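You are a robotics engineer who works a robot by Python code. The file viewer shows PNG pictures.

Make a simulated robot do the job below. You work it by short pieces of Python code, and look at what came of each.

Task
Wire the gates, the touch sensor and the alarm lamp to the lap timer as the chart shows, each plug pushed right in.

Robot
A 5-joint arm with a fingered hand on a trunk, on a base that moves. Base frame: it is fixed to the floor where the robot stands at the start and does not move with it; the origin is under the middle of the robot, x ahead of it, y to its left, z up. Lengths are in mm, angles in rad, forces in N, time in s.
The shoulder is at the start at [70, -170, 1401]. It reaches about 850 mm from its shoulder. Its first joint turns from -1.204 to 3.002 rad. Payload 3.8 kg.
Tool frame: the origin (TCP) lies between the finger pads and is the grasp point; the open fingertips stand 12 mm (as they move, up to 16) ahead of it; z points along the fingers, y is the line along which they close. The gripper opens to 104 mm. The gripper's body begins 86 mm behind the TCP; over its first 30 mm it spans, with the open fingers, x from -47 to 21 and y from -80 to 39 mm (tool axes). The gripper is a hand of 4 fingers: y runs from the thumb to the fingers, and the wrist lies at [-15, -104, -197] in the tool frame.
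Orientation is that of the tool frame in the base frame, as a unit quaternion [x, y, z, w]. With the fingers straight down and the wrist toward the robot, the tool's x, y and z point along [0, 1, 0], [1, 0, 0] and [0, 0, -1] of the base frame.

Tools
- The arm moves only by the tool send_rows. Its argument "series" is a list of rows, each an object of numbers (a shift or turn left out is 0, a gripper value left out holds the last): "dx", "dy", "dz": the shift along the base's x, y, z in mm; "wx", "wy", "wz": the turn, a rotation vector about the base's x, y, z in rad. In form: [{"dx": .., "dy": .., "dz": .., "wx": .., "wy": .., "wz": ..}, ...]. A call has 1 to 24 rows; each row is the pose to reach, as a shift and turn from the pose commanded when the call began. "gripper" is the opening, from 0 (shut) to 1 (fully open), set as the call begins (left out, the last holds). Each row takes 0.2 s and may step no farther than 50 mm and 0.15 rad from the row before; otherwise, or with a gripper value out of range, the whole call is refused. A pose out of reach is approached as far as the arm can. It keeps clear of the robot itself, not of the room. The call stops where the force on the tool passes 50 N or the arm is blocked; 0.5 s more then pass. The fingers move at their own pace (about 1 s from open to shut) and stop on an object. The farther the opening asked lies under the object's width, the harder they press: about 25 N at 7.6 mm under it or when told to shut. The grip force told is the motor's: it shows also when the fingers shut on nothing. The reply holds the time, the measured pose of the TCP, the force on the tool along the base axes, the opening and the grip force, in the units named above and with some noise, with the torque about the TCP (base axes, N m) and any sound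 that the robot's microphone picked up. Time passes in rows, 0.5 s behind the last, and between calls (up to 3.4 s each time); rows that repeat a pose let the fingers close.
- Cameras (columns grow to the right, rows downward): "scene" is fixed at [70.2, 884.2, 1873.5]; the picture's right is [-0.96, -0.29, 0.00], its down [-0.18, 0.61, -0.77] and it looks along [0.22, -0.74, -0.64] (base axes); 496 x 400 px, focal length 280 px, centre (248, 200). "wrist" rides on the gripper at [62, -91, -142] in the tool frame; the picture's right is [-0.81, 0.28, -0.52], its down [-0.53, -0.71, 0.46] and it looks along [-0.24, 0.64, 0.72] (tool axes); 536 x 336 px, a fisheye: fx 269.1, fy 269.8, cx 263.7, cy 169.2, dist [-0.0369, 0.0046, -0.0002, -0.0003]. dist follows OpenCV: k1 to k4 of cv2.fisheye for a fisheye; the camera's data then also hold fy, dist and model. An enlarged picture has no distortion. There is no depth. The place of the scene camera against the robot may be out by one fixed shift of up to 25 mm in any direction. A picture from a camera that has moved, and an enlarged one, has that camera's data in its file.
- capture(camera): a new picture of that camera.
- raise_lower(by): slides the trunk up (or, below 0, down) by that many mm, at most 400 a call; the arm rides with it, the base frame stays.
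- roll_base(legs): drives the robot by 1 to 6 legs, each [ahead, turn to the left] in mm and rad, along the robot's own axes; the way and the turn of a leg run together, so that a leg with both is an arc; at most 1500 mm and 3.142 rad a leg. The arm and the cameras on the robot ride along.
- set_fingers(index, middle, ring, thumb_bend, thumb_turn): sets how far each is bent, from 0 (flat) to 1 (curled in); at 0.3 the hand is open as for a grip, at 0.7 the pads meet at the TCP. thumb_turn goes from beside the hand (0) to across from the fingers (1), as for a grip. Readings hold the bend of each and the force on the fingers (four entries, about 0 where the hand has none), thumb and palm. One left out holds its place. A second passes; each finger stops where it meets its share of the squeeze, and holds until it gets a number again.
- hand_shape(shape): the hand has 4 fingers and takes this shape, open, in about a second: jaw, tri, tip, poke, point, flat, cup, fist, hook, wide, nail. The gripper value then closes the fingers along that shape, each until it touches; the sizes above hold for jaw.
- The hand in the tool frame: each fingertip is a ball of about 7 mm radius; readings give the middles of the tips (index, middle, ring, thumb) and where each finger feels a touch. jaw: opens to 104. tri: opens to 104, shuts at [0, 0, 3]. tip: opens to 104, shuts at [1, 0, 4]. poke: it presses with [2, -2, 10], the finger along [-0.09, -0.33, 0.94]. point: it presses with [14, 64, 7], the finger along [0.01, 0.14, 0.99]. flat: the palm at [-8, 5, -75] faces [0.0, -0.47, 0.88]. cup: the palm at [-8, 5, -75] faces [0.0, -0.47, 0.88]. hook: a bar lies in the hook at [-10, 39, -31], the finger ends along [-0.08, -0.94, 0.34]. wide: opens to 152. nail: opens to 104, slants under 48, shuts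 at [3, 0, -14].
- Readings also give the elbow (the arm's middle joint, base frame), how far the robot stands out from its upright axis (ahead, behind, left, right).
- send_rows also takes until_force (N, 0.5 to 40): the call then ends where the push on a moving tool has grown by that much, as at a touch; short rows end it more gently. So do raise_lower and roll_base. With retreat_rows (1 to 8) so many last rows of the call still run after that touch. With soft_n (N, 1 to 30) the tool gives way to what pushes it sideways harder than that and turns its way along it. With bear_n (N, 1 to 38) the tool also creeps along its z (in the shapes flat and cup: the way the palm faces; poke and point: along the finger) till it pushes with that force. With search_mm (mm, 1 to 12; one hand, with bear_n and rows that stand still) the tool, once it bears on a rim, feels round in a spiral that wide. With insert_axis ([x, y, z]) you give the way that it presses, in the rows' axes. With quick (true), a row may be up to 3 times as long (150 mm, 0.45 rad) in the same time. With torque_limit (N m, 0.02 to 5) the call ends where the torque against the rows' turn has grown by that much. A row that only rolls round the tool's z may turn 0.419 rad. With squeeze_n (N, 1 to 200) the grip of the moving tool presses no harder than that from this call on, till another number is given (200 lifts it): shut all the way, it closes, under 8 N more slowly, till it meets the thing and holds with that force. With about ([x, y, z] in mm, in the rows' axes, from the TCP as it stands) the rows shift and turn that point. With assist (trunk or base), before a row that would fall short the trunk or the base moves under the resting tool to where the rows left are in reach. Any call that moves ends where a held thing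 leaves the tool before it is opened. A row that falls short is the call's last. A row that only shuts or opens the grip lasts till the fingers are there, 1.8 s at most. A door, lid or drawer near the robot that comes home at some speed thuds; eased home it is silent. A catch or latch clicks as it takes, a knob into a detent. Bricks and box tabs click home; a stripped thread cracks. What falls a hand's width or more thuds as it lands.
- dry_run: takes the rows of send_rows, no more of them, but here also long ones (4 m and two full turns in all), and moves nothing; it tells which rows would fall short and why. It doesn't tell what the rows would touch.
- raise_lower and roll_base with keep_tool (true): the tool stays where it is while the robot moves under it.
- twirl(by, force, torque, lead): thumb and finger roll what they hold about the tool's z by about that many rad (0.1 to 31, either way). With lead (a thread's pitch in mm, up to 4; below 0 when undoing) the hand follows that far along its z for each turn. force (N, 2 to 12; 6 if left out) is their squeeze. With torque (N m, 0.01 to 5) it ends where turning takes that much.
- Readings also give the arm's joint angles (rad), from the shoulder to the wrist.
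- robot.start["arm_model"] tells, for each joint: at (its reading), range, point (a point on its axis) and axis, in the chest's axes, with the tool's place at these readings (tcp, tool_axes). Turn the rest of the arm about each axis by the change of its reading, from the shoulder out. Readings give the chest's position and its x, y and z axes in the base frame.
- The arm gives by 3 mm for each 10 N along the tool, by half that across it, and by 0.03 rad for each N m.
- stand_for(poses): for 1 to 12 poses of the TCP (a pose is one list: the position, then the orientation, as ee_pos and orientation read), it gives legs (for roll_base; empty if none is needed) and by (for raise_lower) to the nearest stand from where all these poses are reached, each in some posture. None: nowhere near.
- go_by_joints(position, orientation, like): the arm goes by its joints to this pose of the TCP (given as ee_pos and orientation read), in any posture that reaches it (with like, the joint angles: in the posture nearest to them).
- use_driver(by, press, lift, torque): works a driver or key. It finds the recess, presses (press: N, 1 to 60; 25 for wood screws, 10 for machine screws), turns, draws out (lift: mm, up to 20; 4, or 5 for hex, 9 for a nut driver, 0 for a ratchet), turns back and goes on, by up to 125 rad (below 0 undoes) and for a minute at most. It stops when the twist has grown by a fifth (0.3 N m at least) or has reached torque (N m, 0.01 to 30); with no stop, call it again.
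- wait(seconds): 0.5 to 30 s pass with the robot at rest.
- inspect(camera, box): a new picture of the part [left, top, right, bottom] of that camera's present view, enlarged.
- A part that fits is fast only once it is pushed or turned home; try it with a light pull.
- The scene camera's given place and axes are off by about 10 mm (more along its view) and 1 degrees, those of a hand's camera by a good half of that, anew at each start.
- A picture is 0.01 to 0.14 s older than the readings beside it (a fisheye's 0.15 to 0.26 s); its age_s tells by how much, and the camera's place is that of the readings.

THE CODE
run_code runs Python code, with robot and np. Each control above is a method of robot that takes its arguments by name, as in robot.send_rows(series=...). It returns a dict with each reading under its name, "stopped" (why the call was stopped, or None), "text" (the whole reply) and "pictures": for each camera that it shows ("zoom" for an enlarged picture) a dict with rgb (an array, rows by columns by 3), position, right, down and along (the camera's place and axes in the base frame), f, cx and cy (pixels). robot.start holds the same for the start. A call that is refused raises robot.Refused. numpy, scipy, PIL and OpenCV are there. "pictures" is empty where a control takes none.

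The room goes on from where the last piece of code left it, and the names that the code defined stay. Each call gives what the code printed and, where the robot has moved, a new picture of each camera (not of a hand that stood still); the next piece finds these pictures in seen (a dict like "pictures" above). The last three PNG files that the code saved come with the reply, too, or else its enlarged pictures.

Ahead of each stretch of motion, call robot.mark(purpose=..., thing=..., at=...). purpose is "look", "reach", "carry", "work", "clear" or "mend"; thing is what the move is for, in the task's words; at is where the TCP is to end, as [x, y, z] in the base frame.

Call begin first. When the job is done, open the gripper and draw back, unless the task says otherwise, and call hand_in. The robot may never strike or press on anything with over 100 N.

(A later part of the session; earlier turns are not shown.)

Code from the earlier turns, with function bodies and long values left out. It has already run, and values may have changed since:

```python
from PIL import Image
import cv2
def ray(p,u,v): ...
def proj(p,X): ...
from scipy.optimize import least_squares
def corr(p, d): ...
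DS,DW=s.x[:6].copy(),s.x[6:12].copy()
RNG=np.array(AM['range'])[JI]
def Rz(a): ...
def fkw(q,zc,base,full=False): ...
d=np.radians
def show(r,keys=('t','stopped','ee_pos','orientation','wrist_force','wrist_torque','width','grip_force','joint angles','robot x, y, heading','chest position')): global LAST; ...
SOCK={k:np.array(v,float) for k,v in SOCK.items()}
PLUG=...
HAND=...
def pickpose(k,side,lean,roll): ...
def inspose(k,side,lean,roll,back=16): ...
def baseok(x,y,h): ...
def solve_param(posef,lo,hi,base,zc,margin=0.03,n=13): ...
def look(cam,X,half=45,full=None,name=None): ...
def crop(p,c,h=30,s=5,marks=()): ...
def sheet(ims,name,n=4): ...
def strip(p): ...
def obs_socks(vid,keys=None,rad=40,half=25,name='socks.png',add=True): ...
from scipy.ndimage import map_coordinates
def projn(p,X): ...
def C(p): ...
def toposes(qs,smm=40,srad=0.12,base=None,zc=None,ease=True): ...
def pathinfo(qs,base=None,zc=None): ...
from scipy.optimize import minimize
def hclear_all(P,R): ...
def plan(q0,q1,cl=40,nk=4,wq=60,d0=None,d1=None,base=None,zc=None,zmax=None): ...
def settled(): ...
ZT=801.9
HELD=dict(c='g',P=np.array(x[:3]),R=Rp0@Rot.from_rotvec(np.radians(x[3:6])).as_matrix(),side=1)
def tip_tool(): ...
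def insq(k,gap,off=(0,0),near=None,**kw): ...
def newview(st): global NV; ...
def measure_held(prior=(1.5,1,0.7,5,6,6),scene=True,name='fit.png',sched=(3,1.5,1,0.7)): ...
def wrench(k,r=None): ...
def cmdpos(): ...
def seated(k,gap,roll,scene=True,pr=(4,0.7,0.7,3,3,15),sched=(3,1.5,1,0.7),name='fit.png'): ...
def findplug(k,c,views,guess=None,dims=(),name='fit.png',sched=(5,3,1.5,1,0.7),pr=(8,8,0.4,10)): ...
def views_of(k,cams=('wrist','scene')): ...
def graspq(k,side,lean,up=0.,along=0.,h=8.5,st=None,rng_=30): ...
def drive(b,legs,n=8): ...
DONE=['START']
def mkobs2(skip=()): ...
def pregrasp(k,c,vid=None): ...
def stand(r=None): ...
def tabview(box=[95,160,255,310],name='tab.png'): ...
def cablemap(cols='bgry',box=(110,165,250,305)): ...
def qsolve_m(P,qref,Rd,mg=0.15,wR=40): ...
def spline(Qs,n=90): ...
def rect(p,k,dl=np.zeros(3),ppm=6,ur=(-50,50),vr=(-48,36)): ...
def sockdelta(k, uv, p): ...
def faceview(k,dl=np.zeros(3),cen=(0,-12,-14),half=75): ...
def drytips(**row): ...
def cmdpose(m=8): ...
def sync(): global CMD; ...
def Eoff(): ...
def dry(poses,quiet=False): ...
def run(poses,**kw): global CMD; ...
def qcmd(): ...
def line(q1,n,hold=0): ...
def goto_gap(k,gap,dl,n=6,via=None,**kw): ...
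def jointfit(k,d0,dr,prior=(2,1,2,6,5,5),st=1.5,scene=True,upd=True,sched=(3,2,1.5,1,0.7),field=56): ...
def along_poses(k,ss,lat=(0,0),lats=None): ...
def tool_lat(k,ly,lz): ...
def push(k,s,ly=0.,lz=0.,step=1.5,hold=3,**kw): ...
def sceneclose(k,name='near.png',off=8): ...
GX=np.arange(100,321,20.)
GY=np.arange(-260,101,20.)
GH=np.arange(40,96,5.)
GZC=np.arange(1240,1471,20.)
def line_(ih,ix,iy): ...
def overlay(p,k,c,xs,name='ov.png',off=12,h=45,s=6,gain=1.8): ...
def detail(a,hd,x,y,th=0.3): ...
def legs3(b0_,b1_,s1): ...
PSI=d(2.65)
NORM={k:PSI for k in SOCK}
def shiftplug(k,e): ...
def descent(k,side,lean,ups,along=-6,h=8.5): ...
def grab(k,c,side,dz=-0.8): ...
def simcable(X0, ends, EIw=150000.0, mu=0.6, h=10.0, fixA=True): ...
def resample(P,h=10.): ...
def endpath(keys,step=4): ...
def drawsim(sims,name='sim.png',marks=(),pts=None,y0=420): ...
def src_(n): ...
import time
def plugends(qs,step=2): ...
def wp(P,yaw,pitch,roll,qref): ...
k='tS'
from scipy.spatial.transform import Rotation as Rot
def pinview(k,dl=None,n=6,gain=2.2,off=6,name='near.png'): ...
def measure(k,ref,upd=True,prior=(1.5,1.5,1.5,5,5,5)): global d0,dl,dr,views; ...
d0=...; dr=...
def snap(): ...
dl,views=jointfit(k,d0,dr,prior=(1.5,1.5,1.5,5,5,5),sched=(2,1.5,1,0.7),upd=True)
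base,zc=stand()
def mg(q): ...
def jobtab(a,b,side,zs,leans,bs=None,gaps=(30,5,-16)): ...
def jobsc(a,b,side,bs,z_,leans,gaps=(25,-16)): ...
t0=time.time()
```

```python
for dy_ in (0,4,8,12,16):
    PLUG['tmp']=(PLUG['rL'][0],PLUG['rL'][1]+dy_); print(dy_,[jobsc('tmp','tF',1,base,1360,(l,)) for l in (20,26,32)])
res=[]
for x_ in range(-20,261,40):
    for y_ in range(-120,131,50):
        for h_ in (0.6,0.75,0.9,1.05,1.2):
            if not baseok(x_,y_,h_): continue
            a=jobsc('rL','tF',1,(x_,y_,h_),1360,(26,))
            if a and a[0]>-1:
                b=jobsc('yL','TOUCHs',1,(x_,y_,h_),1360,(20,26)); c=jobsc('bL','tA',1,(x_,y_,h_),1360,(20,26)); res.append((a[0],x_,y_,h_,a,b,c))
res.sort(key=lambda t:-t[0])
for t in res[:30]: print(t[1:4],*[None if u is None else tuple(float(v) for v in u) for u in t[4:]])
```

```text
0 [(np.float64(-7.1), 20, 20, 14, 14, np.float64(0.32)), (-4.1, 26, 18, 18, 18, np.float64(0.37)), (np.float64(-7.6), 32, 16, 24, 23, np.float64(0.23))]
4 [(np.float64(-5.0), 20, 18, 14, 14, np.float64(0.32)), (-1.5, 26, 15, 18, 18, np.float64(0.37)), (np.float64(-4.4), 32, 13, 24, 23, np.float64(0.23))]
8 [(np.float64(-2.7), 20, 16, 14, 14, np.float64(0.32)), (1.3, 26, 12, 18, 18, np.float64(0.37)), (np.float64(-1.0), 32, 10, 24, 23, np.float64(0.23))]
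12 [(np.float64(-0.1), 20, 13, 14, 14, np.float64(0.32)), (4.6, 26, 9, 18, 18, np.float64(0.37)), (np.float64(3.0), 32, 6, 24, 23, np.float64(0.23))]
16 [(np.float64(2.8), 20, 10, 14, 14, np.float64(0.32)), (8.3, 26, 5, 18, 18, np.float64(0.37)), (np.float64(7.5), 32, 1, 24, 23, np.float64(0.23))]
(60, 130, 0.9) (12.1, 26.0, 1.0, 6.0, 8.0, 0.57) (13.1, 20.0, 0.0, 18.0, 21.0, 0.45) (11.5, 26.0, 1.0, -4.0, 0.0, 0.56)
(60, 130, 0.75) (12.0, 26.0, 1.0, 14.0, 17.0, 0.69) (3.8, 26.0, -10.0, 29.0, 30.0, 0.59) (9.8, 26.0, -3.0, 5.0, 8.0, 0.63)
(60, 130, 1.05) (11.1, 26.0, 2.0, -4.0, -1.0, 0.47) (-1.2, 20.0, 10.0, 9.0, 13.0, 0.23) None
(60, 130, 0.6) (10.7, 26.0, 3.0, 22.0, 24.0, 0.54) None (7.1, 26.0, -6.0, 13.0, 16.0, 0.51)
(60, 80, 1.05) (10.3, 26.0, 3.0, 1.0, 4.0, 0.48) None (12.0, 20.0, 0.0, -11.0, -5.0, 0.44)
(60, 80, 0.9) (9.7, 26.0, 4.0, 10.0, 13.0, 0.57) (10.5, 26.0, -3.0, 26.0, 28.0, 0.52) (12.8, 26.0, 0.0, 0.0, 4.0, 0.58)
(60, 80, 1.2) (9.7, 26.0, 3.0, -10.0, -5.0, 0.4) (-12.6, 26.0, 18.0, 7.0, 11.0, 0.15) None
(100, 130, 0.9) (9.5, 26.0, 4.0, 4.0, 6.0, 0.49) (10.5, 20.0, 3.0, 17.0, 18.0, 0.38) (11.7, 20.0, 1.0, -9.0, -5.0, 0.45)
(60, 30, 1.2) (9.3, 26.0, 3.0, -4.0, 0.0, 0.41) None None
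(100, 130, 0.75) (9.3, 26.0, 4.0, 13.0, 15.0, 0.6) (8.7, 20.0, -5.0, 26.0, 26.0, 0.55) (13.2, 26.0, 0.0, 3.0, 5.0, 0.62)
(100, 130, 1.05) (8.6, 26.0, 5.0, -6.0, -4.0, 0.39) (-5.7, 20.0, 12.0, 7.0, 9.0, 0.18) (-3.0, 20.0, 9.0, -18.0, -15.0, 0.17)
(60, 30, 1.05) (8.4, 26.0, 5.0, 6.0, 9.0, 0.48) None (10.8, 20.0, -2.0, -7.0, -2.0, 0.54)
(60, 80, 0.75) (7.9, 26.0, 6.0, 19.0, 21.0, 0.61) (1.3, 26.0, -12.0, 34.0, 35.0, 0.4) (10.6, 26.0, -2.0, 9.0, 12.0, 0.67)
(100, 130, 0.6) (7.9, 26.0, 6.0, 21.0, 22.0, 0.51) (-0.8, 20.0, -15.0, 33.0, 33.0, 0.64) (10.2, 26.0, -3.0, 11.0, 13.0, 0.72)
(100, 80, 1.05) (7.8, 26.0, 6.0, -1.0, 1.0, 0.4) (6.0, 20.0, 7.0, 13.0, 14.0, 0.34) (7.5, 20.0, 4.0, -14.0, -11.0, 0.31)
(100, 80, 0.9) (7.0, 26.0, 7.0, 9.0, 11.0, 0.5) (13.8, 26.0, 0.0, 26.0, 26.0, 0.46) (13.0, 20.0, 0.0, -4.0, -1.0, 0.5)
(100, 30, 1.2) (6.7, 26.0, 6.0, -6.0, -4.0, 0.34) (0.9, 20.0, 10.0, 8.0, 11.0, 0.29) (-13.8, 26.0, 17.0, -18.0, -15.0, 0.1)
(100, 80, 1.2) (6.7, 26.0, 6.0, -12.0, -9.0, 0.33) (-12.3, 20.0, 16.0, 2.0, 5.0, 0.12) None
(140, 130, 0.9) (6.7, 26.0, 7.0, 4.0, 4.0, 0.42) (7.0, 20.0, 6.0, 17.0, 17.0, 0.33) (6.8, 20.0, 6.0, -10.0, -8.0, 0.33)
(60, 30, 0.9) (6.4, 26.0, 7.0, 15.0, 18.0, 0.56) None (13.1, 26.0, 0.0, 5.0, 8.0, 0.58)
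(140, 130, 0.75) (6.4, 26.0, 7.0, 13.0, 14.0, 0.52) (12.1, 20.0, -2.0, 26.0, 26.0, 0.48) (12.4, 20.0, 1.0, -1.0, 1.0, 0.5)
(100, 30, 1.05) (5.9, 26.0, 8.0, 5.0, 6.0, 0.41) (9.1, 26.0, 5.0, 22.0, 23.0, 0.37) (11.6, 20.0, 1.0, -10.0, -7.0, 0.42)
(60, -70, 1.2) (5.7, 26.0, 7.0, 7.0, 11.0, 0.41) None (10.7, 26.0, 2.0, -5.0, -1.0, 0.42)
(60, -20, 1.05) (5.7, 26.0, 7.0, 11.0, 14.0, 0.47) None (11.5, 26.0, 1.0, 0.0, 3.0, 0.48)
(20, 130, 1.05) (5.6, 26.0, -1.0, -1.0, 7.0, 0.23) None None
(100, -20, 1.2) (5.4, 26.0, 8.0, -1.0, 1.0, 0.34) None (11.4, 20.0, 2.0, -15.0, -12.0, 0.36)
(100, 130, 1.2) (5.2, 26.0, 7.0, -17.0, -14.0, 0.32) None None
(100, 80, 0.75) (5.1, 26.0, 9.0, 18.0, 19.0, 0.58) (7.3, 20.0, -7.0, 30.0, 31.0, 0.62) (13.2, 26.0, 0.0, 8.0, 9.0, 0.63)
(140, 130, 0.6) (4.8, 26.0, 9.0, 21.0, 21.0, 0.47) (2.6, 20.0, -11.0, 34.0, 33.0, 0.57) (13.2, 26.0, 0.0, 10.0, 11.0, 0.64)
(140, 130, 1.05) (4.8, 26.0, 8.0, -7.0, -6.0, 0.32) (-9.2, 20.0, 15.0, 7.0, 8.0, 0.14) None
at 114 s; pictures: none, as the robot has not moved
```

```python
base,zc=stand()
Pr=CMD[0]+Rz(PSI)[:,0]*2.8
robot.mark(purpose='clear',thing='green plug in the timer START socket',at=(Pr-CMD[1][:,2]*26+[0,0,55]).round().tolist())
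l=tool_lat(k,0.4,1.2); ps=along_poses(k,[1.5,2.8],lats=[l*0.5,l]); r=run(ps,squeeze_n=200); wrench(k)
qa=qsolve_m(CMD[0]-CMD[1][:,2]*24+[-3,0,0],qcmd(),CMD[1]); Pa,Ra=fkw(qa,zc,base); print(Pa,np.degrees(Rot.from_matrix(Ra@CMD[1].T).as_rotvec()),qa)
```

```text
{'t': 114.8, 'stopped': None, 'ee_pos': [836.8, -5.9, 843.3], 'wrist_force': [-1.5, -3.3, 1.6], 'width': 8.8, 'grip_force': 25.3, 'joint angles': [-0.623, 1.196, 0.0, 1.56, 0.0, 0.03, 0.269], 'chest position': [168.0, -9.9, 1288.7]}
settled [835.31  -4.67 842.25] minus cmd [-0.98  0.29 -0.6 ] [-0.13 -0.23 -0.43]
force on plug (n,ytool,ztool) [1.65 3.14 1.76] moment at pin Nmm [ 30. -28. -34.] tips [1.6, 12.1, 3.4] [-2.3, -9.5, 2.0] ff 23.4 26.0
[819.14  -5.09 860.01] [-9.38  3.77 -2.76] [-0.78  1.44  1.73 -0.2   0.5 ]
at 115 s; pictures: scene, wrist
```

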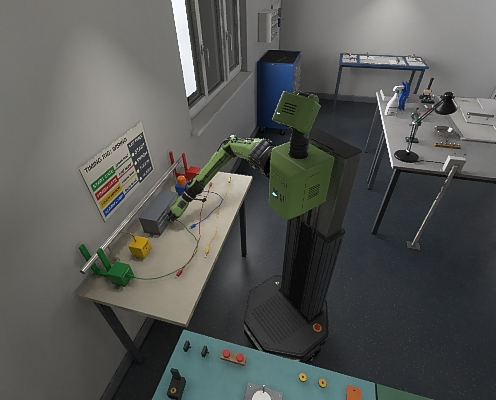

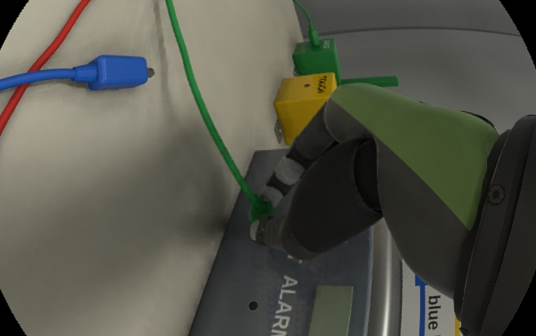

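```python
ps=along_poses(k,[0,-1,-3],lats=[np.array([-0.6,0.3]),np.array([-0.6,1]),np.array([-0.6,2.5])])
r=run(ps,gripper=0.27)
r=robot.raise_lower(by=62); show(r); sync()
DONE.append('tS'); OB=mkobs2()
p=sceneclose('tS',off=15); 
x,v=seated('tS',0,0); 
```

```text
{'t': 115.9, 'stopped': None, 'ee_pos': [833.8, -6.4, 845.0], 'wrist_force': [-0.3, -0.5, -0.3], 'width': 27.9, 'grip_force': 0.0, 'joint angles': [-0.651, 1.234, 0.0, 1.595, 0.0, -0.016, 0.279], 'chest position': [168.9, -8.9, 1289.9]}
settled [833.49  -4.79 843.55] minus cmd [ 0.18  0.85 -1.82] [ 0.22 -0.1   0.08]
{'t': 117.2, 'stopped': None, 'ee_pos': [833.3, -6.7, 907.2], 'orientation': [-0.032, 0.938, 0.016, 0.344], 'wrist_force': [0.3, -0.1, -1.1], 'wrist_torque': [-0.01, 0.03, -0.01], 'width': 28.8, 'grip_force': 0.0, 'joint angles': [-0.653, 1.234, 0.0, 1.595, 0.0, -0.016, 0.279], 'robot x, y, heading': [169.1, -8.0, 0.927], 'chest position': [168.7, -10.0, 1352.3]}
fit [ 0.16 -0.99 -1.19  1.49  0.99 -2.52] sd [0.21 0.18 0.24 0.45 0.62 2.78] med 0.15 206
gap 0.16 plug in tool [34.37  1.02 56.46] [-0.77 -0.    0.63]
at 117 s; pictures: scene, wrist, near.png, fit.png
```

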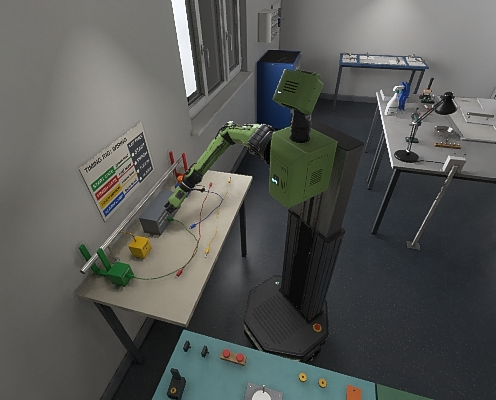

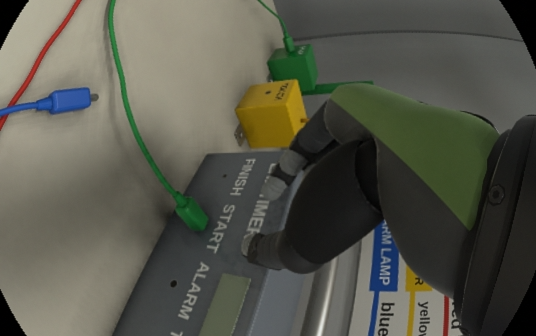

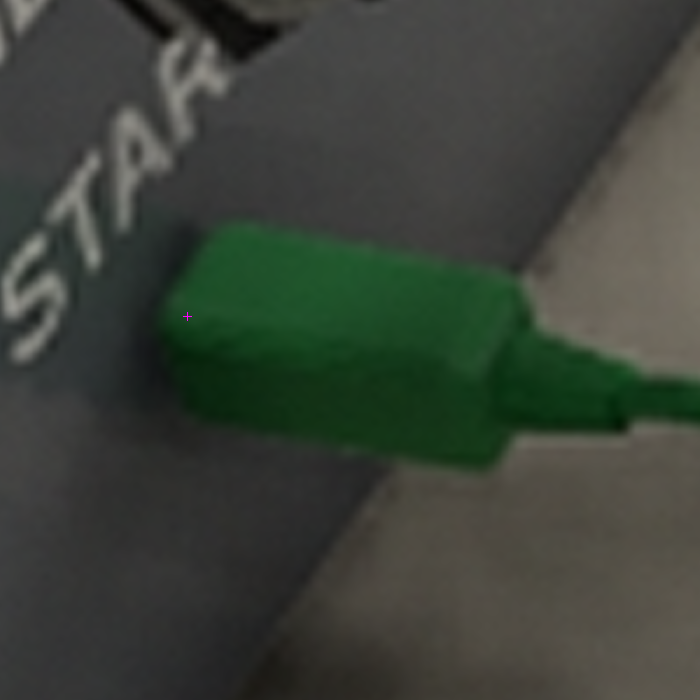

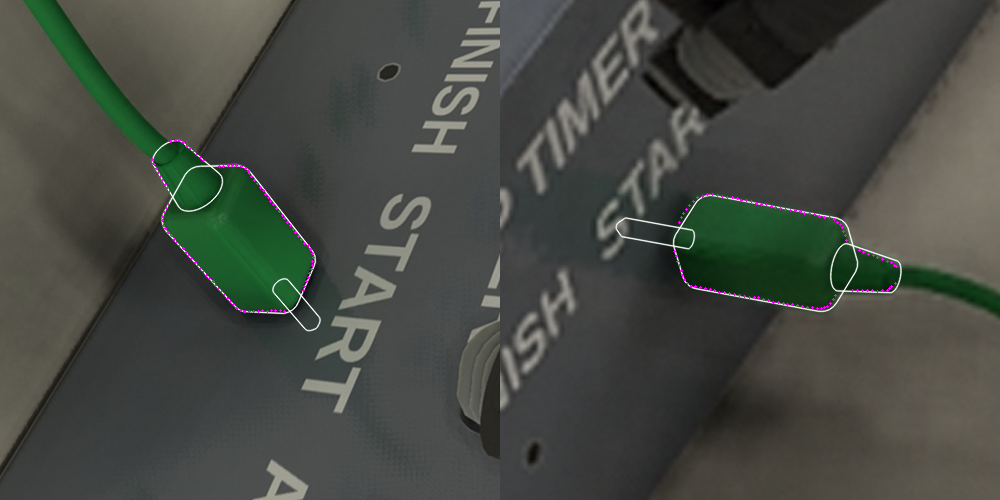

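```python
base,zc=stand(); print(base,zc)
x,D=findplug('bL','b',views_of('bL',('scene',)),pr=(3,3,0.1,4),sched=(3,1.5,1,0.7))
LEAN=25
qg,ro=graspq('bL',1,LEAN,up=14,along=-5); print(qg,ro)
qs=plan(qcmd(),qg,cl=35,d1=(0.1,0.2,-0.97),zmax=925); pathinfo(qs)
ps=toposes(qs); print(len(ps)); dry(ps)
for P,R in ps[::2]: print(P.round(),R[:,2].round(2))
```

```text
(167.2, -8.7, 0.925) 1352.3
fit [720.71 -18.13 808.85  62.73] sd [0.27 0.39 0.1  1.2 ] med 0.14 113
[-0.62  0.83  1.84 -0.92  2.17] 7.15602274523493
path [[833, -6, 907], [810, 5, 905], [787, 11, 901], [763, 11, 891], [740, 5, 876], [723, -5, 861], [715, -15, 847], [716, -23, 837], [718, -25, 829]]
clear [13, 27, 39, 35, 35, 38, 35, 35, 36, 34, 34, 35, 30, 24] margin [0.44 1.23 0.64 1.09 0.83] maxstep 0.022
21
21 rows: every row is in reach
[827.  -3. 906.] [ 0.62  0.04 -0.78]
[803.   8. 905.] [ 0.5   0.01 -0.87]
[781.  12. 899.] [ 0.38  0.   -0.93]
[760.  11. 889.] [ 0.26  0.02 -0.96]
[742.   6. 878.] [ 0.16  0.05 -0.99]
[728.  -1. 866.] [ 0.08  0.1  -0.99]
[718.  -9. 855.] [ 0.02  0.16 -0.99]
[714. -17. 846.] [ 0.    0.23 -0.97]
[715. -22. 838.] [ 0.01  0.3  -0.95]
[718. -25. 832.] [ 0.05  0.37 -0.93]
[718. -24. 828.] [ 0.09  0.43 -0.9 ]
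at 117 s; pictures: scene, wrist, fit.png
```

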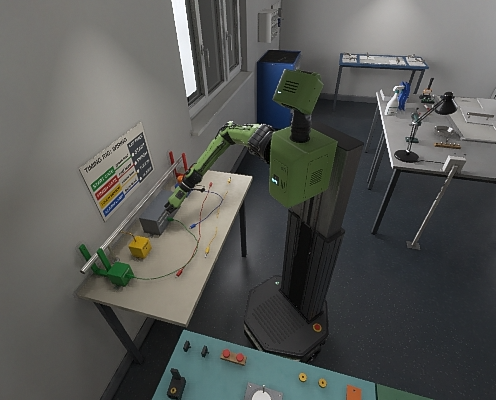

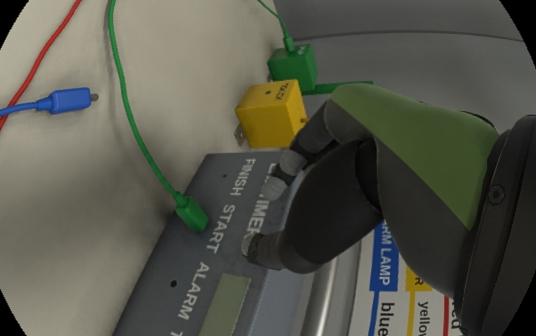

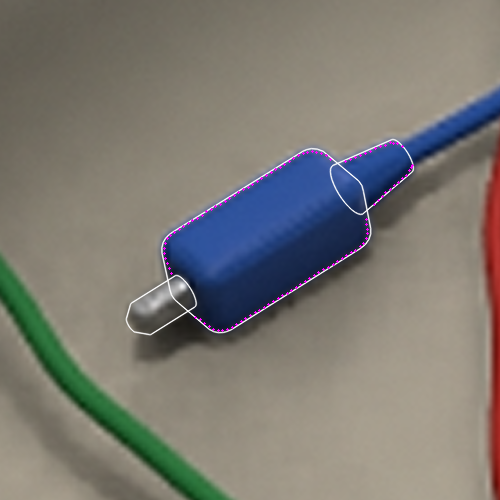

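```python
robot.mark(purpose='reach',thing='blue lead plug',at=(ps[-1][0]-[0,0,16]).round().tolist())
r=run(ps)
x=pregrasp('bL','b')
```

```text
{'t': 121.8, 'stopped': None, 'ee_pos': [718.2, -24.1, 828.5], 'wrist_force': [-0.2, 0.4, 0.5], 'width': 28.8, 'grip_force': 0.1, 'joint angles': [-0.623, 0.838, 0.0, 1.857, 0.0, -0.925, 2.194], 'chest position': [168.1, -8.8, 1349.3]}
settled [720.34 -21.92 829.37] minus cmd [2.21 2.16 1.51] [ 0.36  0.05 -0.34]
fit [722.88 -19.08 808.82  61.86] sd [0.29 0.15 0.63 0.39] med 0.13 101
plug in tool [-5.33  3.55 19.89]
at 122 s; pictures: scene, wrist, fit.png
```

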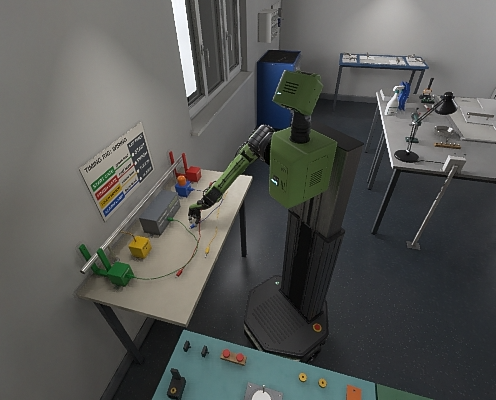

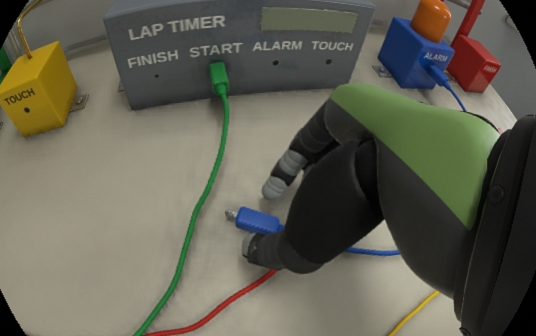

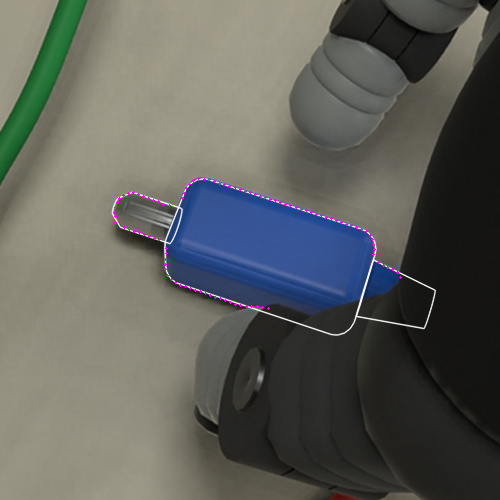

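```python
ps=descent('bL',1,LEAN,[10,6,3,1,-1,-2.5],along=-6)
r=run(ps,until_force=1.8)
Pt,Rt=settled(); print('tip heights',[(Pt+Rt@np.array(t))[2]-ZT for t in (r['fingertips'][0],r['fingertips'][3])])
x=pregrasp('bL','b')
```

```text
{'t': 123.4, 'stopped': "stopped in row 5: the force on the tool changed by as much as was asked; the commanded pose now lies on the row's line, as far along as the tool got", 'ee_pos': [718.1, -28.2, 814.9], 'wrist_force': [-0.2, -0.2, 1.0], 'width': 28.8, 'grip_force': 0.2, 'joint angles': [-0.607, 0.806, 0.0, 1.81, 0.0, -0.894, 2.173], 'chest position': [168.0, -8.9, 1349.3]}
SHORT/STOP
settled [718.97 -28.06 815.65] minus cmd [ 1.26 -0.07  0.63] [0. 0. 0.]
tip heights [np.float64(6.817637447021639), np.float64(14.150495151937776)]
fit [722.32 -20.64 808.83  62.72] sd [0.24 0.14 0.56 0.28] med 0.13 134
plug in tool [4.44 0.38 9.64]
at 123 s; pictures: scene, wrist, fit.png
```

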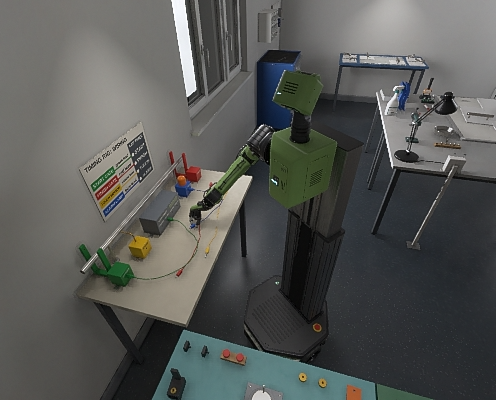

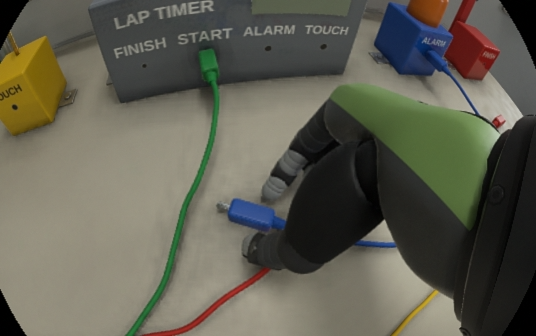

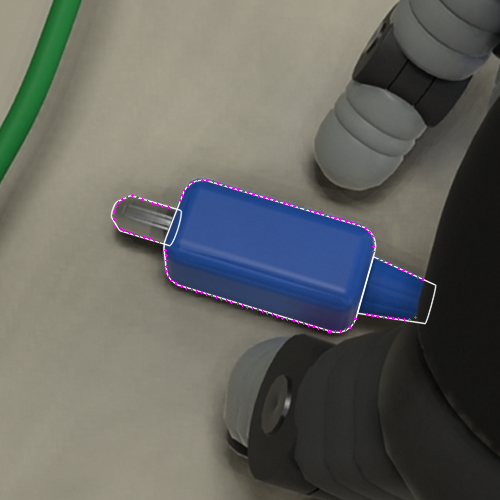

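```python
print(r['fingertips'])
robot.mark(purpose='reach',thing='blue lead plug',at=(CMD[0]-[0,0,2.3]).round().tolist())
grab('bL','b',1,dz=-2.3)
measure_held()
print(HELD)
```

```text
[[-1.0, 21.2, 4.0], [-9.1, -3.9, -46.8], [-24.6, -6.8, -56.4], [-0.6, -22.3, 2.7]]
{'t': 125.4, 'stopped': None, 'ee_pos': [717.7, -27.7, 814.6], 'wrist_force': [0.1, -1.1, 4.3], 'width': 8.6, 'grip_force': 25.5, 'joint angles': [-0.604, 0.803, 0.0, 1.805, 0.0, -0.888, 2.169], 'chest position': [167.1, -11.2, 1349.3]}
settled [719.42 -27.81 813.91] minus cmd [1.71 0.18 1.2 ] [-0.01 -0.06 -0.03]
[[1.0, 9.1, 4.6], [-9.0, -2.9, -56.5], [-24.3, -6.5, -63.7], [-0.9, -12.0, 2.2]] [[1.0, 7.4, 4.5], None, None, [0.2, -6.5, 1.2]] [23.8, 0.0, 0.1, 0.0, 24.1, 0.0]
fit [ 4.96 -0.99  8.22  3.39  1.12  0.62] sd [0.24 0.38 0.61 2.53 2.77 1.31] med 0.15 92
{'c': 'b', 'P': array([ 4.77, -0.14,  7.92]), 'R': array([[ 0.9 , -0.07,  0.42],
       [-0.02, -0.99, -0.14],
       [ 0.43,  0.12, -0.9 ]]), 'side': 1}
at 125 s; pictures: scene, wrist, fit.png
```

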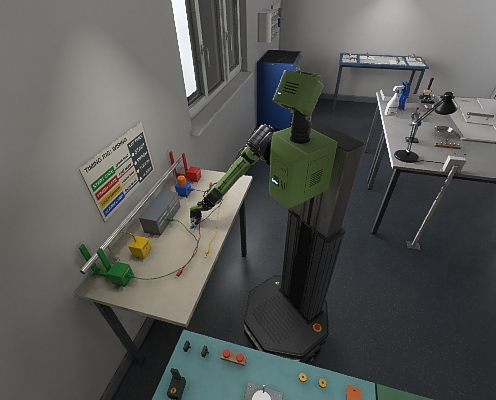

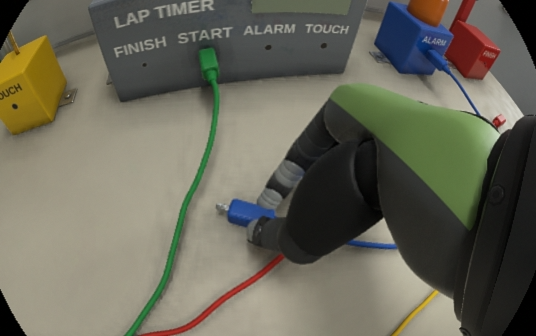

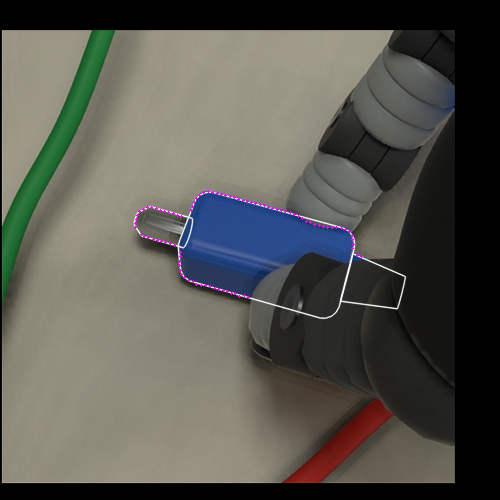

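```python
k='tA'; base,zc=stand()
q1,ro=insq(k,10,off=(-1,1),near=5); print(ro,q1,insq(k,-10,near=5))
qs=plan(qcmd(),q1,cl=30,d0=(0,0,1),d1=(0.9,-0.1,-0.3),zmax=875); pathinfo(qs)
ps=toposes(qs,smm=25,srad=0.1); print(len(ps))
for P,R in ps[::2]:
    a=R@HELD['R'][:,0]; print(P.round(),np.degrees([np.arctan2(a[1],a[0]),np.arcsin(a[2])]).round(),(P+R@tip_tool()).round())
dry(ps)
```

```text
3.503466707055713 [-0.05  0.68  1.48 -1.66  2.58] (array([ 0.01,  0.68,  1.39, -1.62,  2.55]), 3.8924143677004737)
path [[718, -28, 813], [720, -29, 823], [734, -37, 834], [754, -50, 843], [774, -64, 847], [791, -73, 848], [805, -72, 848], [815, -64, 848], [819, -60, 848]]
clear [8, 14, 22, 30, 37, 41, 33, 30, 27, 22, 18, 13, 10, 9] margin [0.55 1.08 0.66 0.35 0.42] maxstep 0.011
12
[717. -28. 817.] [60. -0.] [733.   1. 812.]
[739. -40. 837.] [49. -2.] [760. -15. 831.]
[765. -58. 846.] [39. -1.] [791. -38. 840.]
[788. -71. 848.] [28. -0.] [816. -56. 843.]
[808. -71. 847.] [16.  1.] [839. -61. 843.]
[819. -60. 848.] [5. 0.] [851. -56. 843.]
12 rows: every row is in reach
at 125 s; pictures: scene, wrist
```

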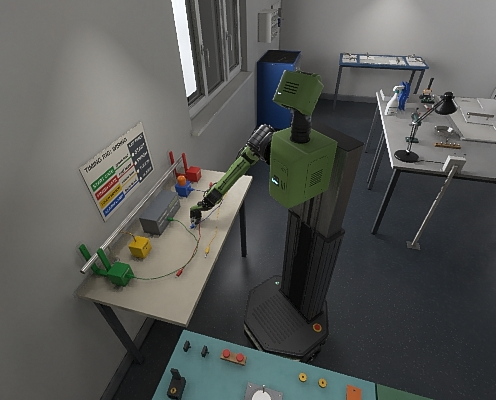

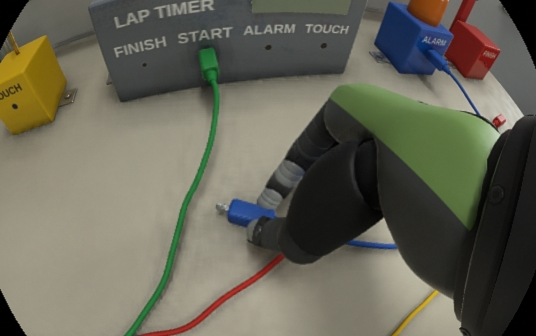

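```python
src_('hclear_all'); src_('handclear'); print(HAND)
U,B=OB
for b in B: print([np.round(v) for v in b])
for gap in (10,-10):
    q,_=insq(k,gap,near=5); P,R=fkw(q,zc,base); print(gap,hclear_all(P,R).round())
```

```text
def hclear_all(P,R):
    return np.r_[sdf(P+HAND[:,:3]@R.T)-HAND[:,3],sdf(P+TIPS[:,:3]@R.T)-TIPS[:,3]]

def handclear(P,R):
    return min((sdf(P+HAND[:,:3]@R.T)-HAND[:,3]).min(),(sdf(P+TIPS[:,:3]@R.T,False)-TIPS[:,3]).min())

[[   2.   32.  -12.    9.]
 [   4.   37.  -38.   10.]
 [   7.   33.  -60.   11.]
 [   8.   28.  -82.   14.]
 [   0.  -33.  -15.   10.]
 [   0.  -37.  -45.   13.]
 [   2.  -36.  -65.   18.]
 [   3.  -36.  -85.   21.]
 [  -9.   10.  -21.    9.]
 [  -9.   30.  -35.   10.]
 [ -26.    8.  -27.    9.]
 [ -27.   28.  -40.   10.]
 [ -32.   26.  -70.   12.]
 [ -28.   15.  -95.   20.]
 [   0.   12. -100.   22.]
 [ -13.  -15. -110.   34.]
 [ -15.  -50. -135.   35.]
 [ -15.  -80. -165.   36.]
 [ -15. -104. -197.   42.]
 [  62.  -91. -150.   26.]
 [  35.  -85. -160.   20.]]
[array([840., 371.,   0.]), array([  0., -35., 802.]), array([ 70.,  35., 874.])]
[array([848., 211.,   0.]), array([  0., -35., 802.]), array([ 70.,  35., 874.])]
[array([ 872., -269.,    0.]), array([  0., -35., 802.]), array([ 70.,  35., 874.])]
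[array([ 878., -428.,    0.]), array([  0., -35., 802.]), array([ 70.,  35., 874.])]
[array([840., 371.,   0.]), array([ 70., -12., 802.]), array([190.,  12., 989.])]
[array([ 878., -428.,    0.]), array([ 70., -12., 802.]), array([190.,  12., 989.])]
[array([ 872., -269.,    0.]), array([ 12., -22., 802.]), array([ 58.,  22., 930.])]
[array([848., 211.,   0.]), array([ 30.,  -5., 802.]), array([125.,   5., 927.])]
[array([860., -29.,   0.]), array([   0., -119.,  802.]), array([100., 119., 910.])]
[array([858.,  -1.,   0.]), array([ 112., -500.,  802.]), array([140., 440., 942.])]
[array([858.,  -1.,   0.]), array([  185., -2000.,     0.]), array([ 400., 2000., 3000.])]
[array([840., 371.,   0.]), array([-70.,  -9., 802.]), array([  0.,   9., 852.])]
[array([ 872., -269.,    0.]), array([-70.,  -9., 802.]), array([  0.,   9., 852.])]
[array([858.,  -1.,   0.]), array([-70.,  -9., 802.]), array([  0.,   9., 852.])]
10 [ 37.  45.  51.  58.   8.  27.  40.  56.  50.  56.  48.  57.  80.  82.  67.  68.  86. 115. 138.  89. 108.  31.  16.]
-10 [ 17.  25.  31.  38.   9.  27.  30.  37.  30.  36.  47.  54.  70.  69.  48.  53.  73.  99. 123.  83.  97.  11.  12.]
at 125 s; pictures: none, as the robot has not moved
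```

```python
robot.mark(purpose='carry',thing='blue lead plug to the timer ALARM socket',at=ps[-1][0].round().tolist())
r=run(ps); print(r['fingertips'],r['touch'])
vid=newview('F')
def measure(k,ref=None,upd=True,prior=(1.5,1.5,1.5,5,5,5),n=2):
    global dl,views,d0,dr
    ref=ref or k
    g=obs_socks(vid,[ref],add=False); o=g[ref]; d0,dr=sockdelta(ref,o[2],o[1])
    for i in range(n): dl,views=jointfit(k,d0,dr,prior=prior,sched=(4,3,2,1.5,1,0.7) if i==0 else (1.5,1,0.7),upd=upd)
    pinview(k,dl); Pt,Rt=settled(); print('true',Pt+dl,'true-cmd',Pt+dl-CMD[0])
measure(k)
```

```text
{'t': 128.2, 'stopped': None, 'ee_pos': [818.1, -60.5, 848.0], 'wrist_force': [0.5, 0.2, -0.4], 'width': 8.2, 'grip_force': 25.2, 'joint angles': [-0.051, 0.674, 0.0, 1.482, 0.0, -1.665, 2.581], 'chest position': [169.3, -10.7, 1349.2]}
settled [819.29 -59.33 847.12] minus cmd [ 0.41  1.09 -0.55] [0.03 0.15 0.09]
[[1.0, 9.1, 4.6], [-8.9, -2.1, -59.9], [-25.5, -5.3, -65.7], [-0.9, -12.0, 2.2]] [[0.8, 6.7, 3.9], None, None, [0.6, -7.1, 2.6]]
Traceback (most recent call last):
  File "code146", line 10, in <module>
    measure(k)
    ~~~~~~~^^^
  File "code146", line 7, in measure
    g=obs_socks(vid,[ref],add=False); o=g[ref]; d0,dr=sockdelta(ref,o[2],o[1])
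                                        ~^^^^^
KeyError: 'tA'
at 128 s; pictures: scene, wrist, socks.png
```

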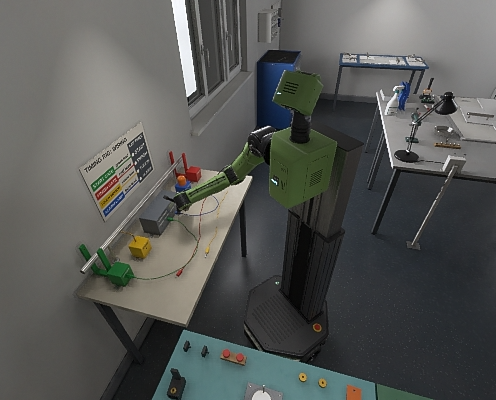

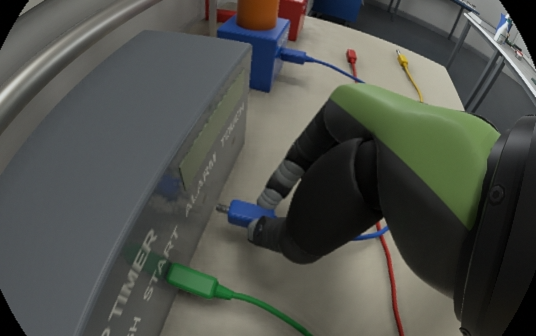

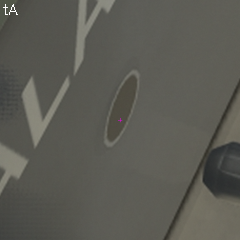

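```python
RH={'tA':3.15,'ALARM':3.15,'tS':2.15,'tF':2.15,'FINISH':2.15,'START':2.15,'tT':3.55,'TOUCHs':3.55}
def holefit(k,p=None,rng=2.5,mask=None,name='socks.png',c0=None):
    p=p or look('wrist',SOCK[k],26); Cp=C(p); U=Rz(NORM[k]); th=np.linspace(0,2*np.pi,48,endpoint=False); cs=np.cos(th)[:,None]*U[:,1]+np.sin(th)[:,None]*U[:,2]
    G=cv2.GaussianBlur(np.asarray(p['rgb']).astype(np.float32).mean(2),(0,0),0.7); c=projn(Cp,SOCK[k][None])[0]; ppm=p['f']/((SOCK[k]-Cp['position'])@Cp['along'])
    def S(o,r):
        v=[]
        for rr in (r-0.45,r+0.3,r+1.1):
            q=projn(Cp,SOCK[k]+cs*rr)+o; v.append(map_coordinates(G,[q[:,1],q[:,0]],order=1,mode='nearest'))
        s=np.clip(v[1]-v[0],-8,25)+0.7*np.clip(v[1]-v[2],-8,15)
        return s.mean()
    W=rng*ppm; gr=np.arange(-W,W+0.1,1.0); sc=np.array([[S(np.array([a,b]),RH[k]) for a in gr] for b in gr]); i,j=np.unravel_index(sc.argmax(),sc.shape)
    s=minimize(lambda x:-S(x[:2],RH[k]+x[2]*0.1),[gr[j],gr[i],0],method='Nelder-Mead',options=dict(initial_simplex=np.array([gr[j],gr[i],0])+np.vstack([np.zeros(3),np.eye(3)*0.7]),xatol=0.02))
    o=s.x[:2]; uv=proj(Cp,SOCK[k])+o; print(k,'hole off mm',o/ppm,'r',RH[k]+s.x[2]*0.1,'score',-s.fun)
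    h=int(ppm*9); z_=max(1,round(240/h)); im=np.clip(crop(p,uv,h,z_)*1.5,0,255).astype('uint8'); q=projn(Cp,SOCK[k]+cs*(RH[k]+s.x[2]*0.1+0.3))+o
    x0=np.round(uv).astype(int)-h
    for t in q[::4]: cv2.circle(im,tuple(np.round((t+0.5-x0)*z_-0.5).astype(int)),1,(255,0,255),-1)
    Image.fromarray(im).save(name); return uv,strip(p)
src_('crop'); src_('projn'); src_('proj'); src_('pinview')
uv,pp=holefit(k); d0,dr=sockdelta(k,uv,pp); print(d0,dr)
pinview(k)
```

```text
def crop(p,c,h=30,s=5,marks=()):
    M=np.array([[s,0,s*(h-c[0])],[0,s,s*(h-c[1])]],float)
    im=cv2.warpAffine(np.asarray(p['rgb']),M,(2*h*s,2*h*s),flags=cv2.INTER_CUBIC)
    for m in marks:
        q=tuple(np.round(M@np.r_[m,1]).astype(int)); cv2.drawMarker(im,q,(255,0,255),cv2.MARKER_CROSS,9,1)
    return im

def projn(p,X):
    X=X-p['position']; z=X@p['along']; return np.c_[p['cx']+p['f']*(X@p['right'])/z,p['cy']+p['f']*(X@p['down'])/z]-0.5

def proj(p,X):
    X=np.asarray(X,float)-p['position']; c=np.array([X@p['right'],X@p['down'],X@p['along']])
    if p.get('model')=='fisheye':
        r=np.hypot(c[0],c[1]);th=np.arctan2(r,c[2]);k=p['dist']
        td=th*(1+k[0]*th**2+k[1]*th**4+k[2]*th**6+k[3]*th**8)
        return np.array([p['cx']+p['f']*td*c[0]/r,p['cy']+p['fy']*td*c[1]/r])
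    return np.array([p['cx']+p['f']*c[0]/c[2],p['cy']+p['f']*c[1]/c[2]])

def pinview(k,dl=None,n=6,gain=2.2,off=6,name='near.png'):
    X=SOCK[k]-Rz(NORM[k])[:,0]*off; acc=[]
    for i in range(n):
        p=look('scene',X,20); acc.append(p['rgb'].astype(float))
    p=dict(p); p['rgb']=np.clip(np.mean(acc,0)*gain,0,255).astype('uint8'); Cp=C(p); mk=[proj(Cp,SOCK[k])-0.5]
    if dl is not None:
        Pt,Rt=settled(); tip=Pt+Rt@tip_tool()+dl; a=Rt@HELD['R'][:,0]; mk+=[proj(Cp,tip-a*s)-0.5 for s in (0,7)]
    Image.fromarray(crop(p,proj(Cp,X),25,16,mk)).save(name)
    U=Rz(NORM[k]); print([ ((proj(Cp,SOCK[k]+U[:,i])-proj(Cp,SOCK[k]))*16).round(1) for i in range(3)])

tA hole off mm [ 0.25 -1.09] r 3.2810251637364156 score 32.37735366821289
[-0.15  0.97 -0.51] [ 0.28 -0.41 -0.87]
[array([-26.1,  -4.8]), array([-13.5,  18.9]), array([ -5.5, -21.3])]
at 128 s; pictures: socks.png, near.png
```

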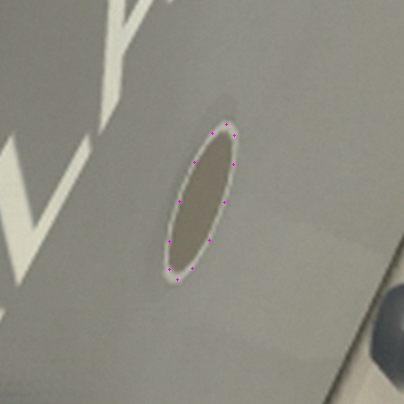

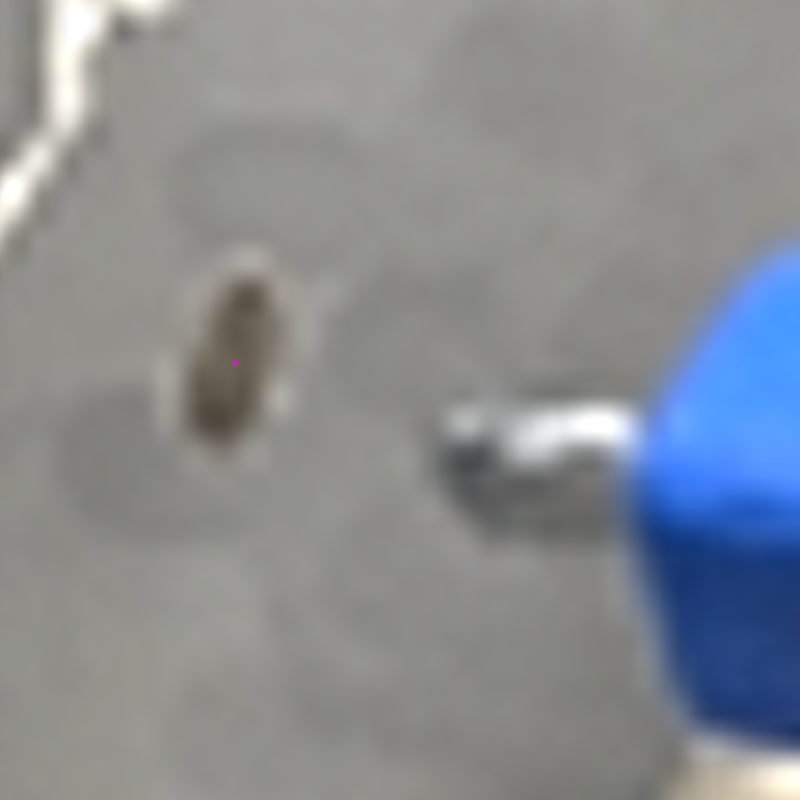

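```python
def handdelta(k,keys):
    ob=[]; ims=[]
    for kk in keys:
        p=look('wrist',SOCK[kk],26)
        if p is None: continue
        uv,pp=holefit(kk,p,rng=3); ims.append(cv2.resize(np.array(Image.open('socks.png')),(300,300))); ob.append((kk,*ray(corr(pp,DW),*uv)))
    sheet(ims,'socks.png',4)
    def res(x):
        R=Rot.from_rotvec(x[3:]).as_matrix(); r=[x[:3]/2.0,x[3:]/d(0.3)]
        for kk,o,dr in ob:
            o2=SOCK[k]+R@(o-SOCK[k])+x[:3]; d2=R@dr; v=SOCK[kk]-o2; r.append((v-d2*(v@d2))/(0.06 if kk==k else 0.15))
        return np.concatenate(r)
    s=least_squares(res,np.zeros(6),x_scale=[1,1,1,.01,.01,.01]); cov=np.linalg.inv(s.jac.T@s.jac); dr=(SOCK[k]-ob[0][1]); dr/=np.linalg.norm(dr)
    sd=np.sqrt(dr@cov[:3,:3]@dr); print('delta',s.x[:3],'rot',np.degrees(s.x[3:]),'sd ray',sd.round(2),'cost',round(2*s.cost,1)); return s.x[:3],dr,sd
def measure(k,keys=None,upd=True,prior=(1.5,1.0,1.5,5,5,5),n=2,pv=True):
    global dl,views,d0,dr
    d0,dr,sd=handdelta(k,keys or [k])
    for i in range(n): dl,views=jointfit(k,d0,dr,prior=prior,st=max(sd,0.3),sched=(4,3,2,1.5,1,0.7) if i==0 else (1.5,1,0.7),upd=upd)
    if pv: pinview(k,dl)
    Pt,Rt=settled(); print('true',Pt+dl,'true-cmd',Pt+dl-CMD[0])
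measure(k,['tA','tT','tF'])
```

```text
tA hole off mm [ 0.25 -1.08] r 3.2792130338208807 score 30.315217971801758
tT hole off mm [ 1.23 -0.27] r 3.749948524032902 score 23.98716163635254
delta [-0.35  1.28  0.17] rot [-0.33 -0.02  0.91] sd ray 0.92 cost 13.9
fit [ 4.91 -1.26  7.98  3.25  2.11  1.05 -0.72] sd [0.21 0.42 0.69 2.45 1.72 0.93 0.8 ] med 0.17 152
delta [-0.55  1.57  0.8 ] tip rel [-9.71  3.28  0.5 ] yaw,pitch [ 1.06 -2.26] held [ 4.91 -1.26  7.98] [ 0.89 -0.03  0.46] touch [[0.8, 6.7, 3.9], None, None, [0.6, -7.1, 2.6]]
fit [ 5.01 -1.44  7.71  0.41  0.26 -0.25 -0.56] sd [0.21 0.42 0.71 2.49 1.72 0.97 0.8 ] med 0.18 151
delta [-0.51  1.5   0.66] tip rel [-9.69  3.26  0.55] yaw,pitch [ 0.8  -2.52] held [ 5.01 -1.44  7.71] [ 0.88 -0.03  0.47] touch [[0.8, 6.7, 3.9], None, None, [0.6, -7.1, 2.6]]
[array([-26.1,  -4.8]), array([-13.5,  18.9]), array([ -5.5, -21.3])]
true [818.78 -57.83 847.78] true-cmd [-0.09  2.6   0.11]
at 128 s; pictures: socks.png, fit.png, near.png
```

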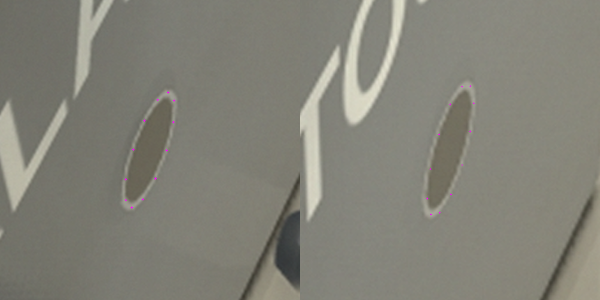

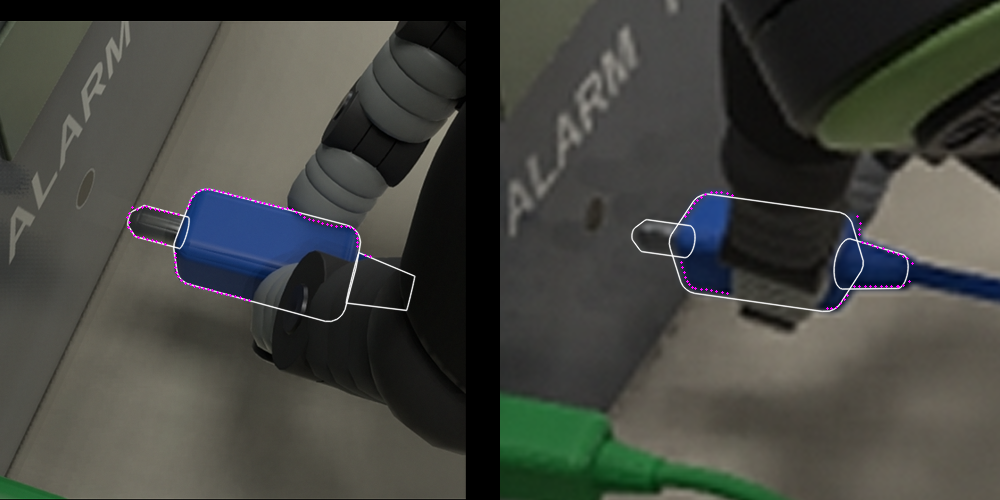

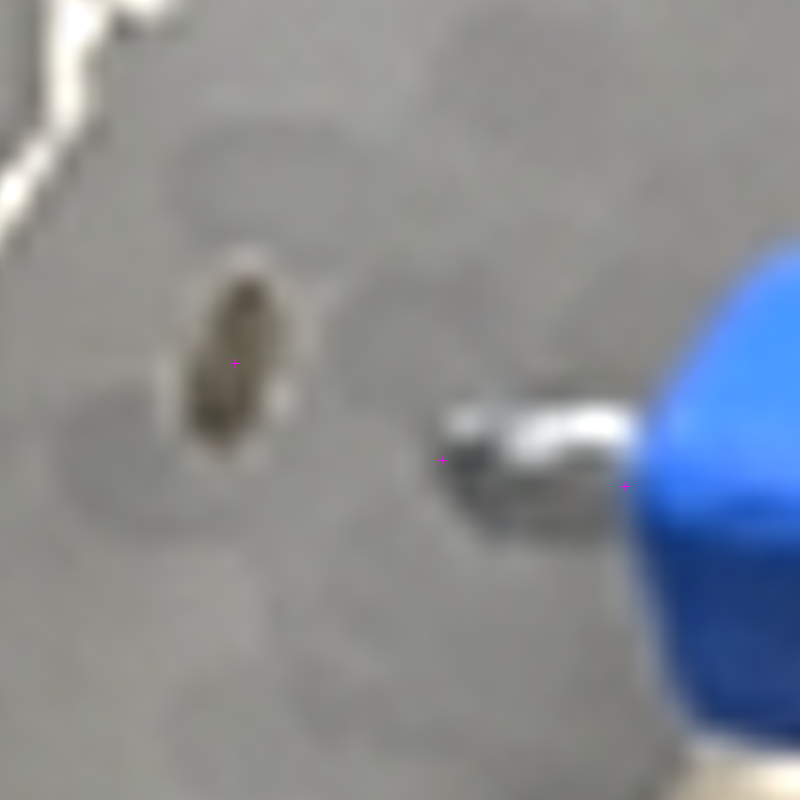

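```python
ps,q=goto_gap(k,2.5,dl,n=3,near=4); print(ps[-1][0]-CMD[0],np.degrees(Rot.from_matrix(ps[-1][1]@CMD[1].T).as_rotvec()))
r=run(ps)
measure(k,['tA','tT'])
```

```text
[ 7.23 -2.55 -1.85] [ 1.54 -2.33 -0.72]
{'t': 129.0, 'stopped': None, 'ee_pos': [826.3, -61.8, 844.2], 'wrist_force': [0.1, 0.4, -0.1], 'width': 8.2, 'grip_force': 25.5, 'joint angles': [-0.061, 0.681, 0.0, 1.468, 0.0, -1.613, 2.625], 'chest position': [169.3, -10.8, 1349.2]}
settled [826.71 -63.13 845.37] minus cmd [ 0.6  -0.16 -0.45] [0.09 0.29 0.13]
tA hole off mm [-1.09 -2.05] r 3.183785706909172 score 29.06992530822754
tT hole off mm [-1.49 -1.41] r 3.6776704530401383 score 25.379180908203125
delta [-2.31  2.18  1.06] rot [-0.1  -0.   -0.12] sd ray 0.89 cost 3.3
fit [ 4.96 -1.32  8.19  0.7   0.28 -0.4   0.18] sd [0.22 0.42 0.69 2.59 1.67 0.99 0.75] med 0.17 151
delta [-2.26  2.12  0.9 ] tip rel [-3.77 -0.7  -0.19] yaw,pitch [-0.25 -0.52] held [ 4.96 -1.32  8.19] [ 0.88 -0.02  0.47] touch [[1.0, 7.1, 4.0], None, None, [0.4, -6.8, 2.3]]
fit [ 4.92 -1.21  8.39  0.42  0.12 -0.03  0.12] sd [0.22 0.42 0.68 2.64 1.65 1.01 0.75] med 0.16 152
delta [-2.27  2.14  0.95] tip rel [-3.73 -0.79 -0.41] yaw,pitch [-0.28 -0.65] held [ 4.92 -1.21  8.39] [ 0.88 -0.02  0.47] touch [[1.0, 7.1, 4.0], None, None, [0.4, -6.8, 2.3]]
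[array([-26.1,  -4.8]), array([-13.5,  18.9]), array([ -5.5, -21.3])]
true [824.44 -60.99 846.32] true-cmd [-1.68  1.98  0.5 ]
at 129 s; pictures: scene, wrist, socks.png, fit.png, near.png
```

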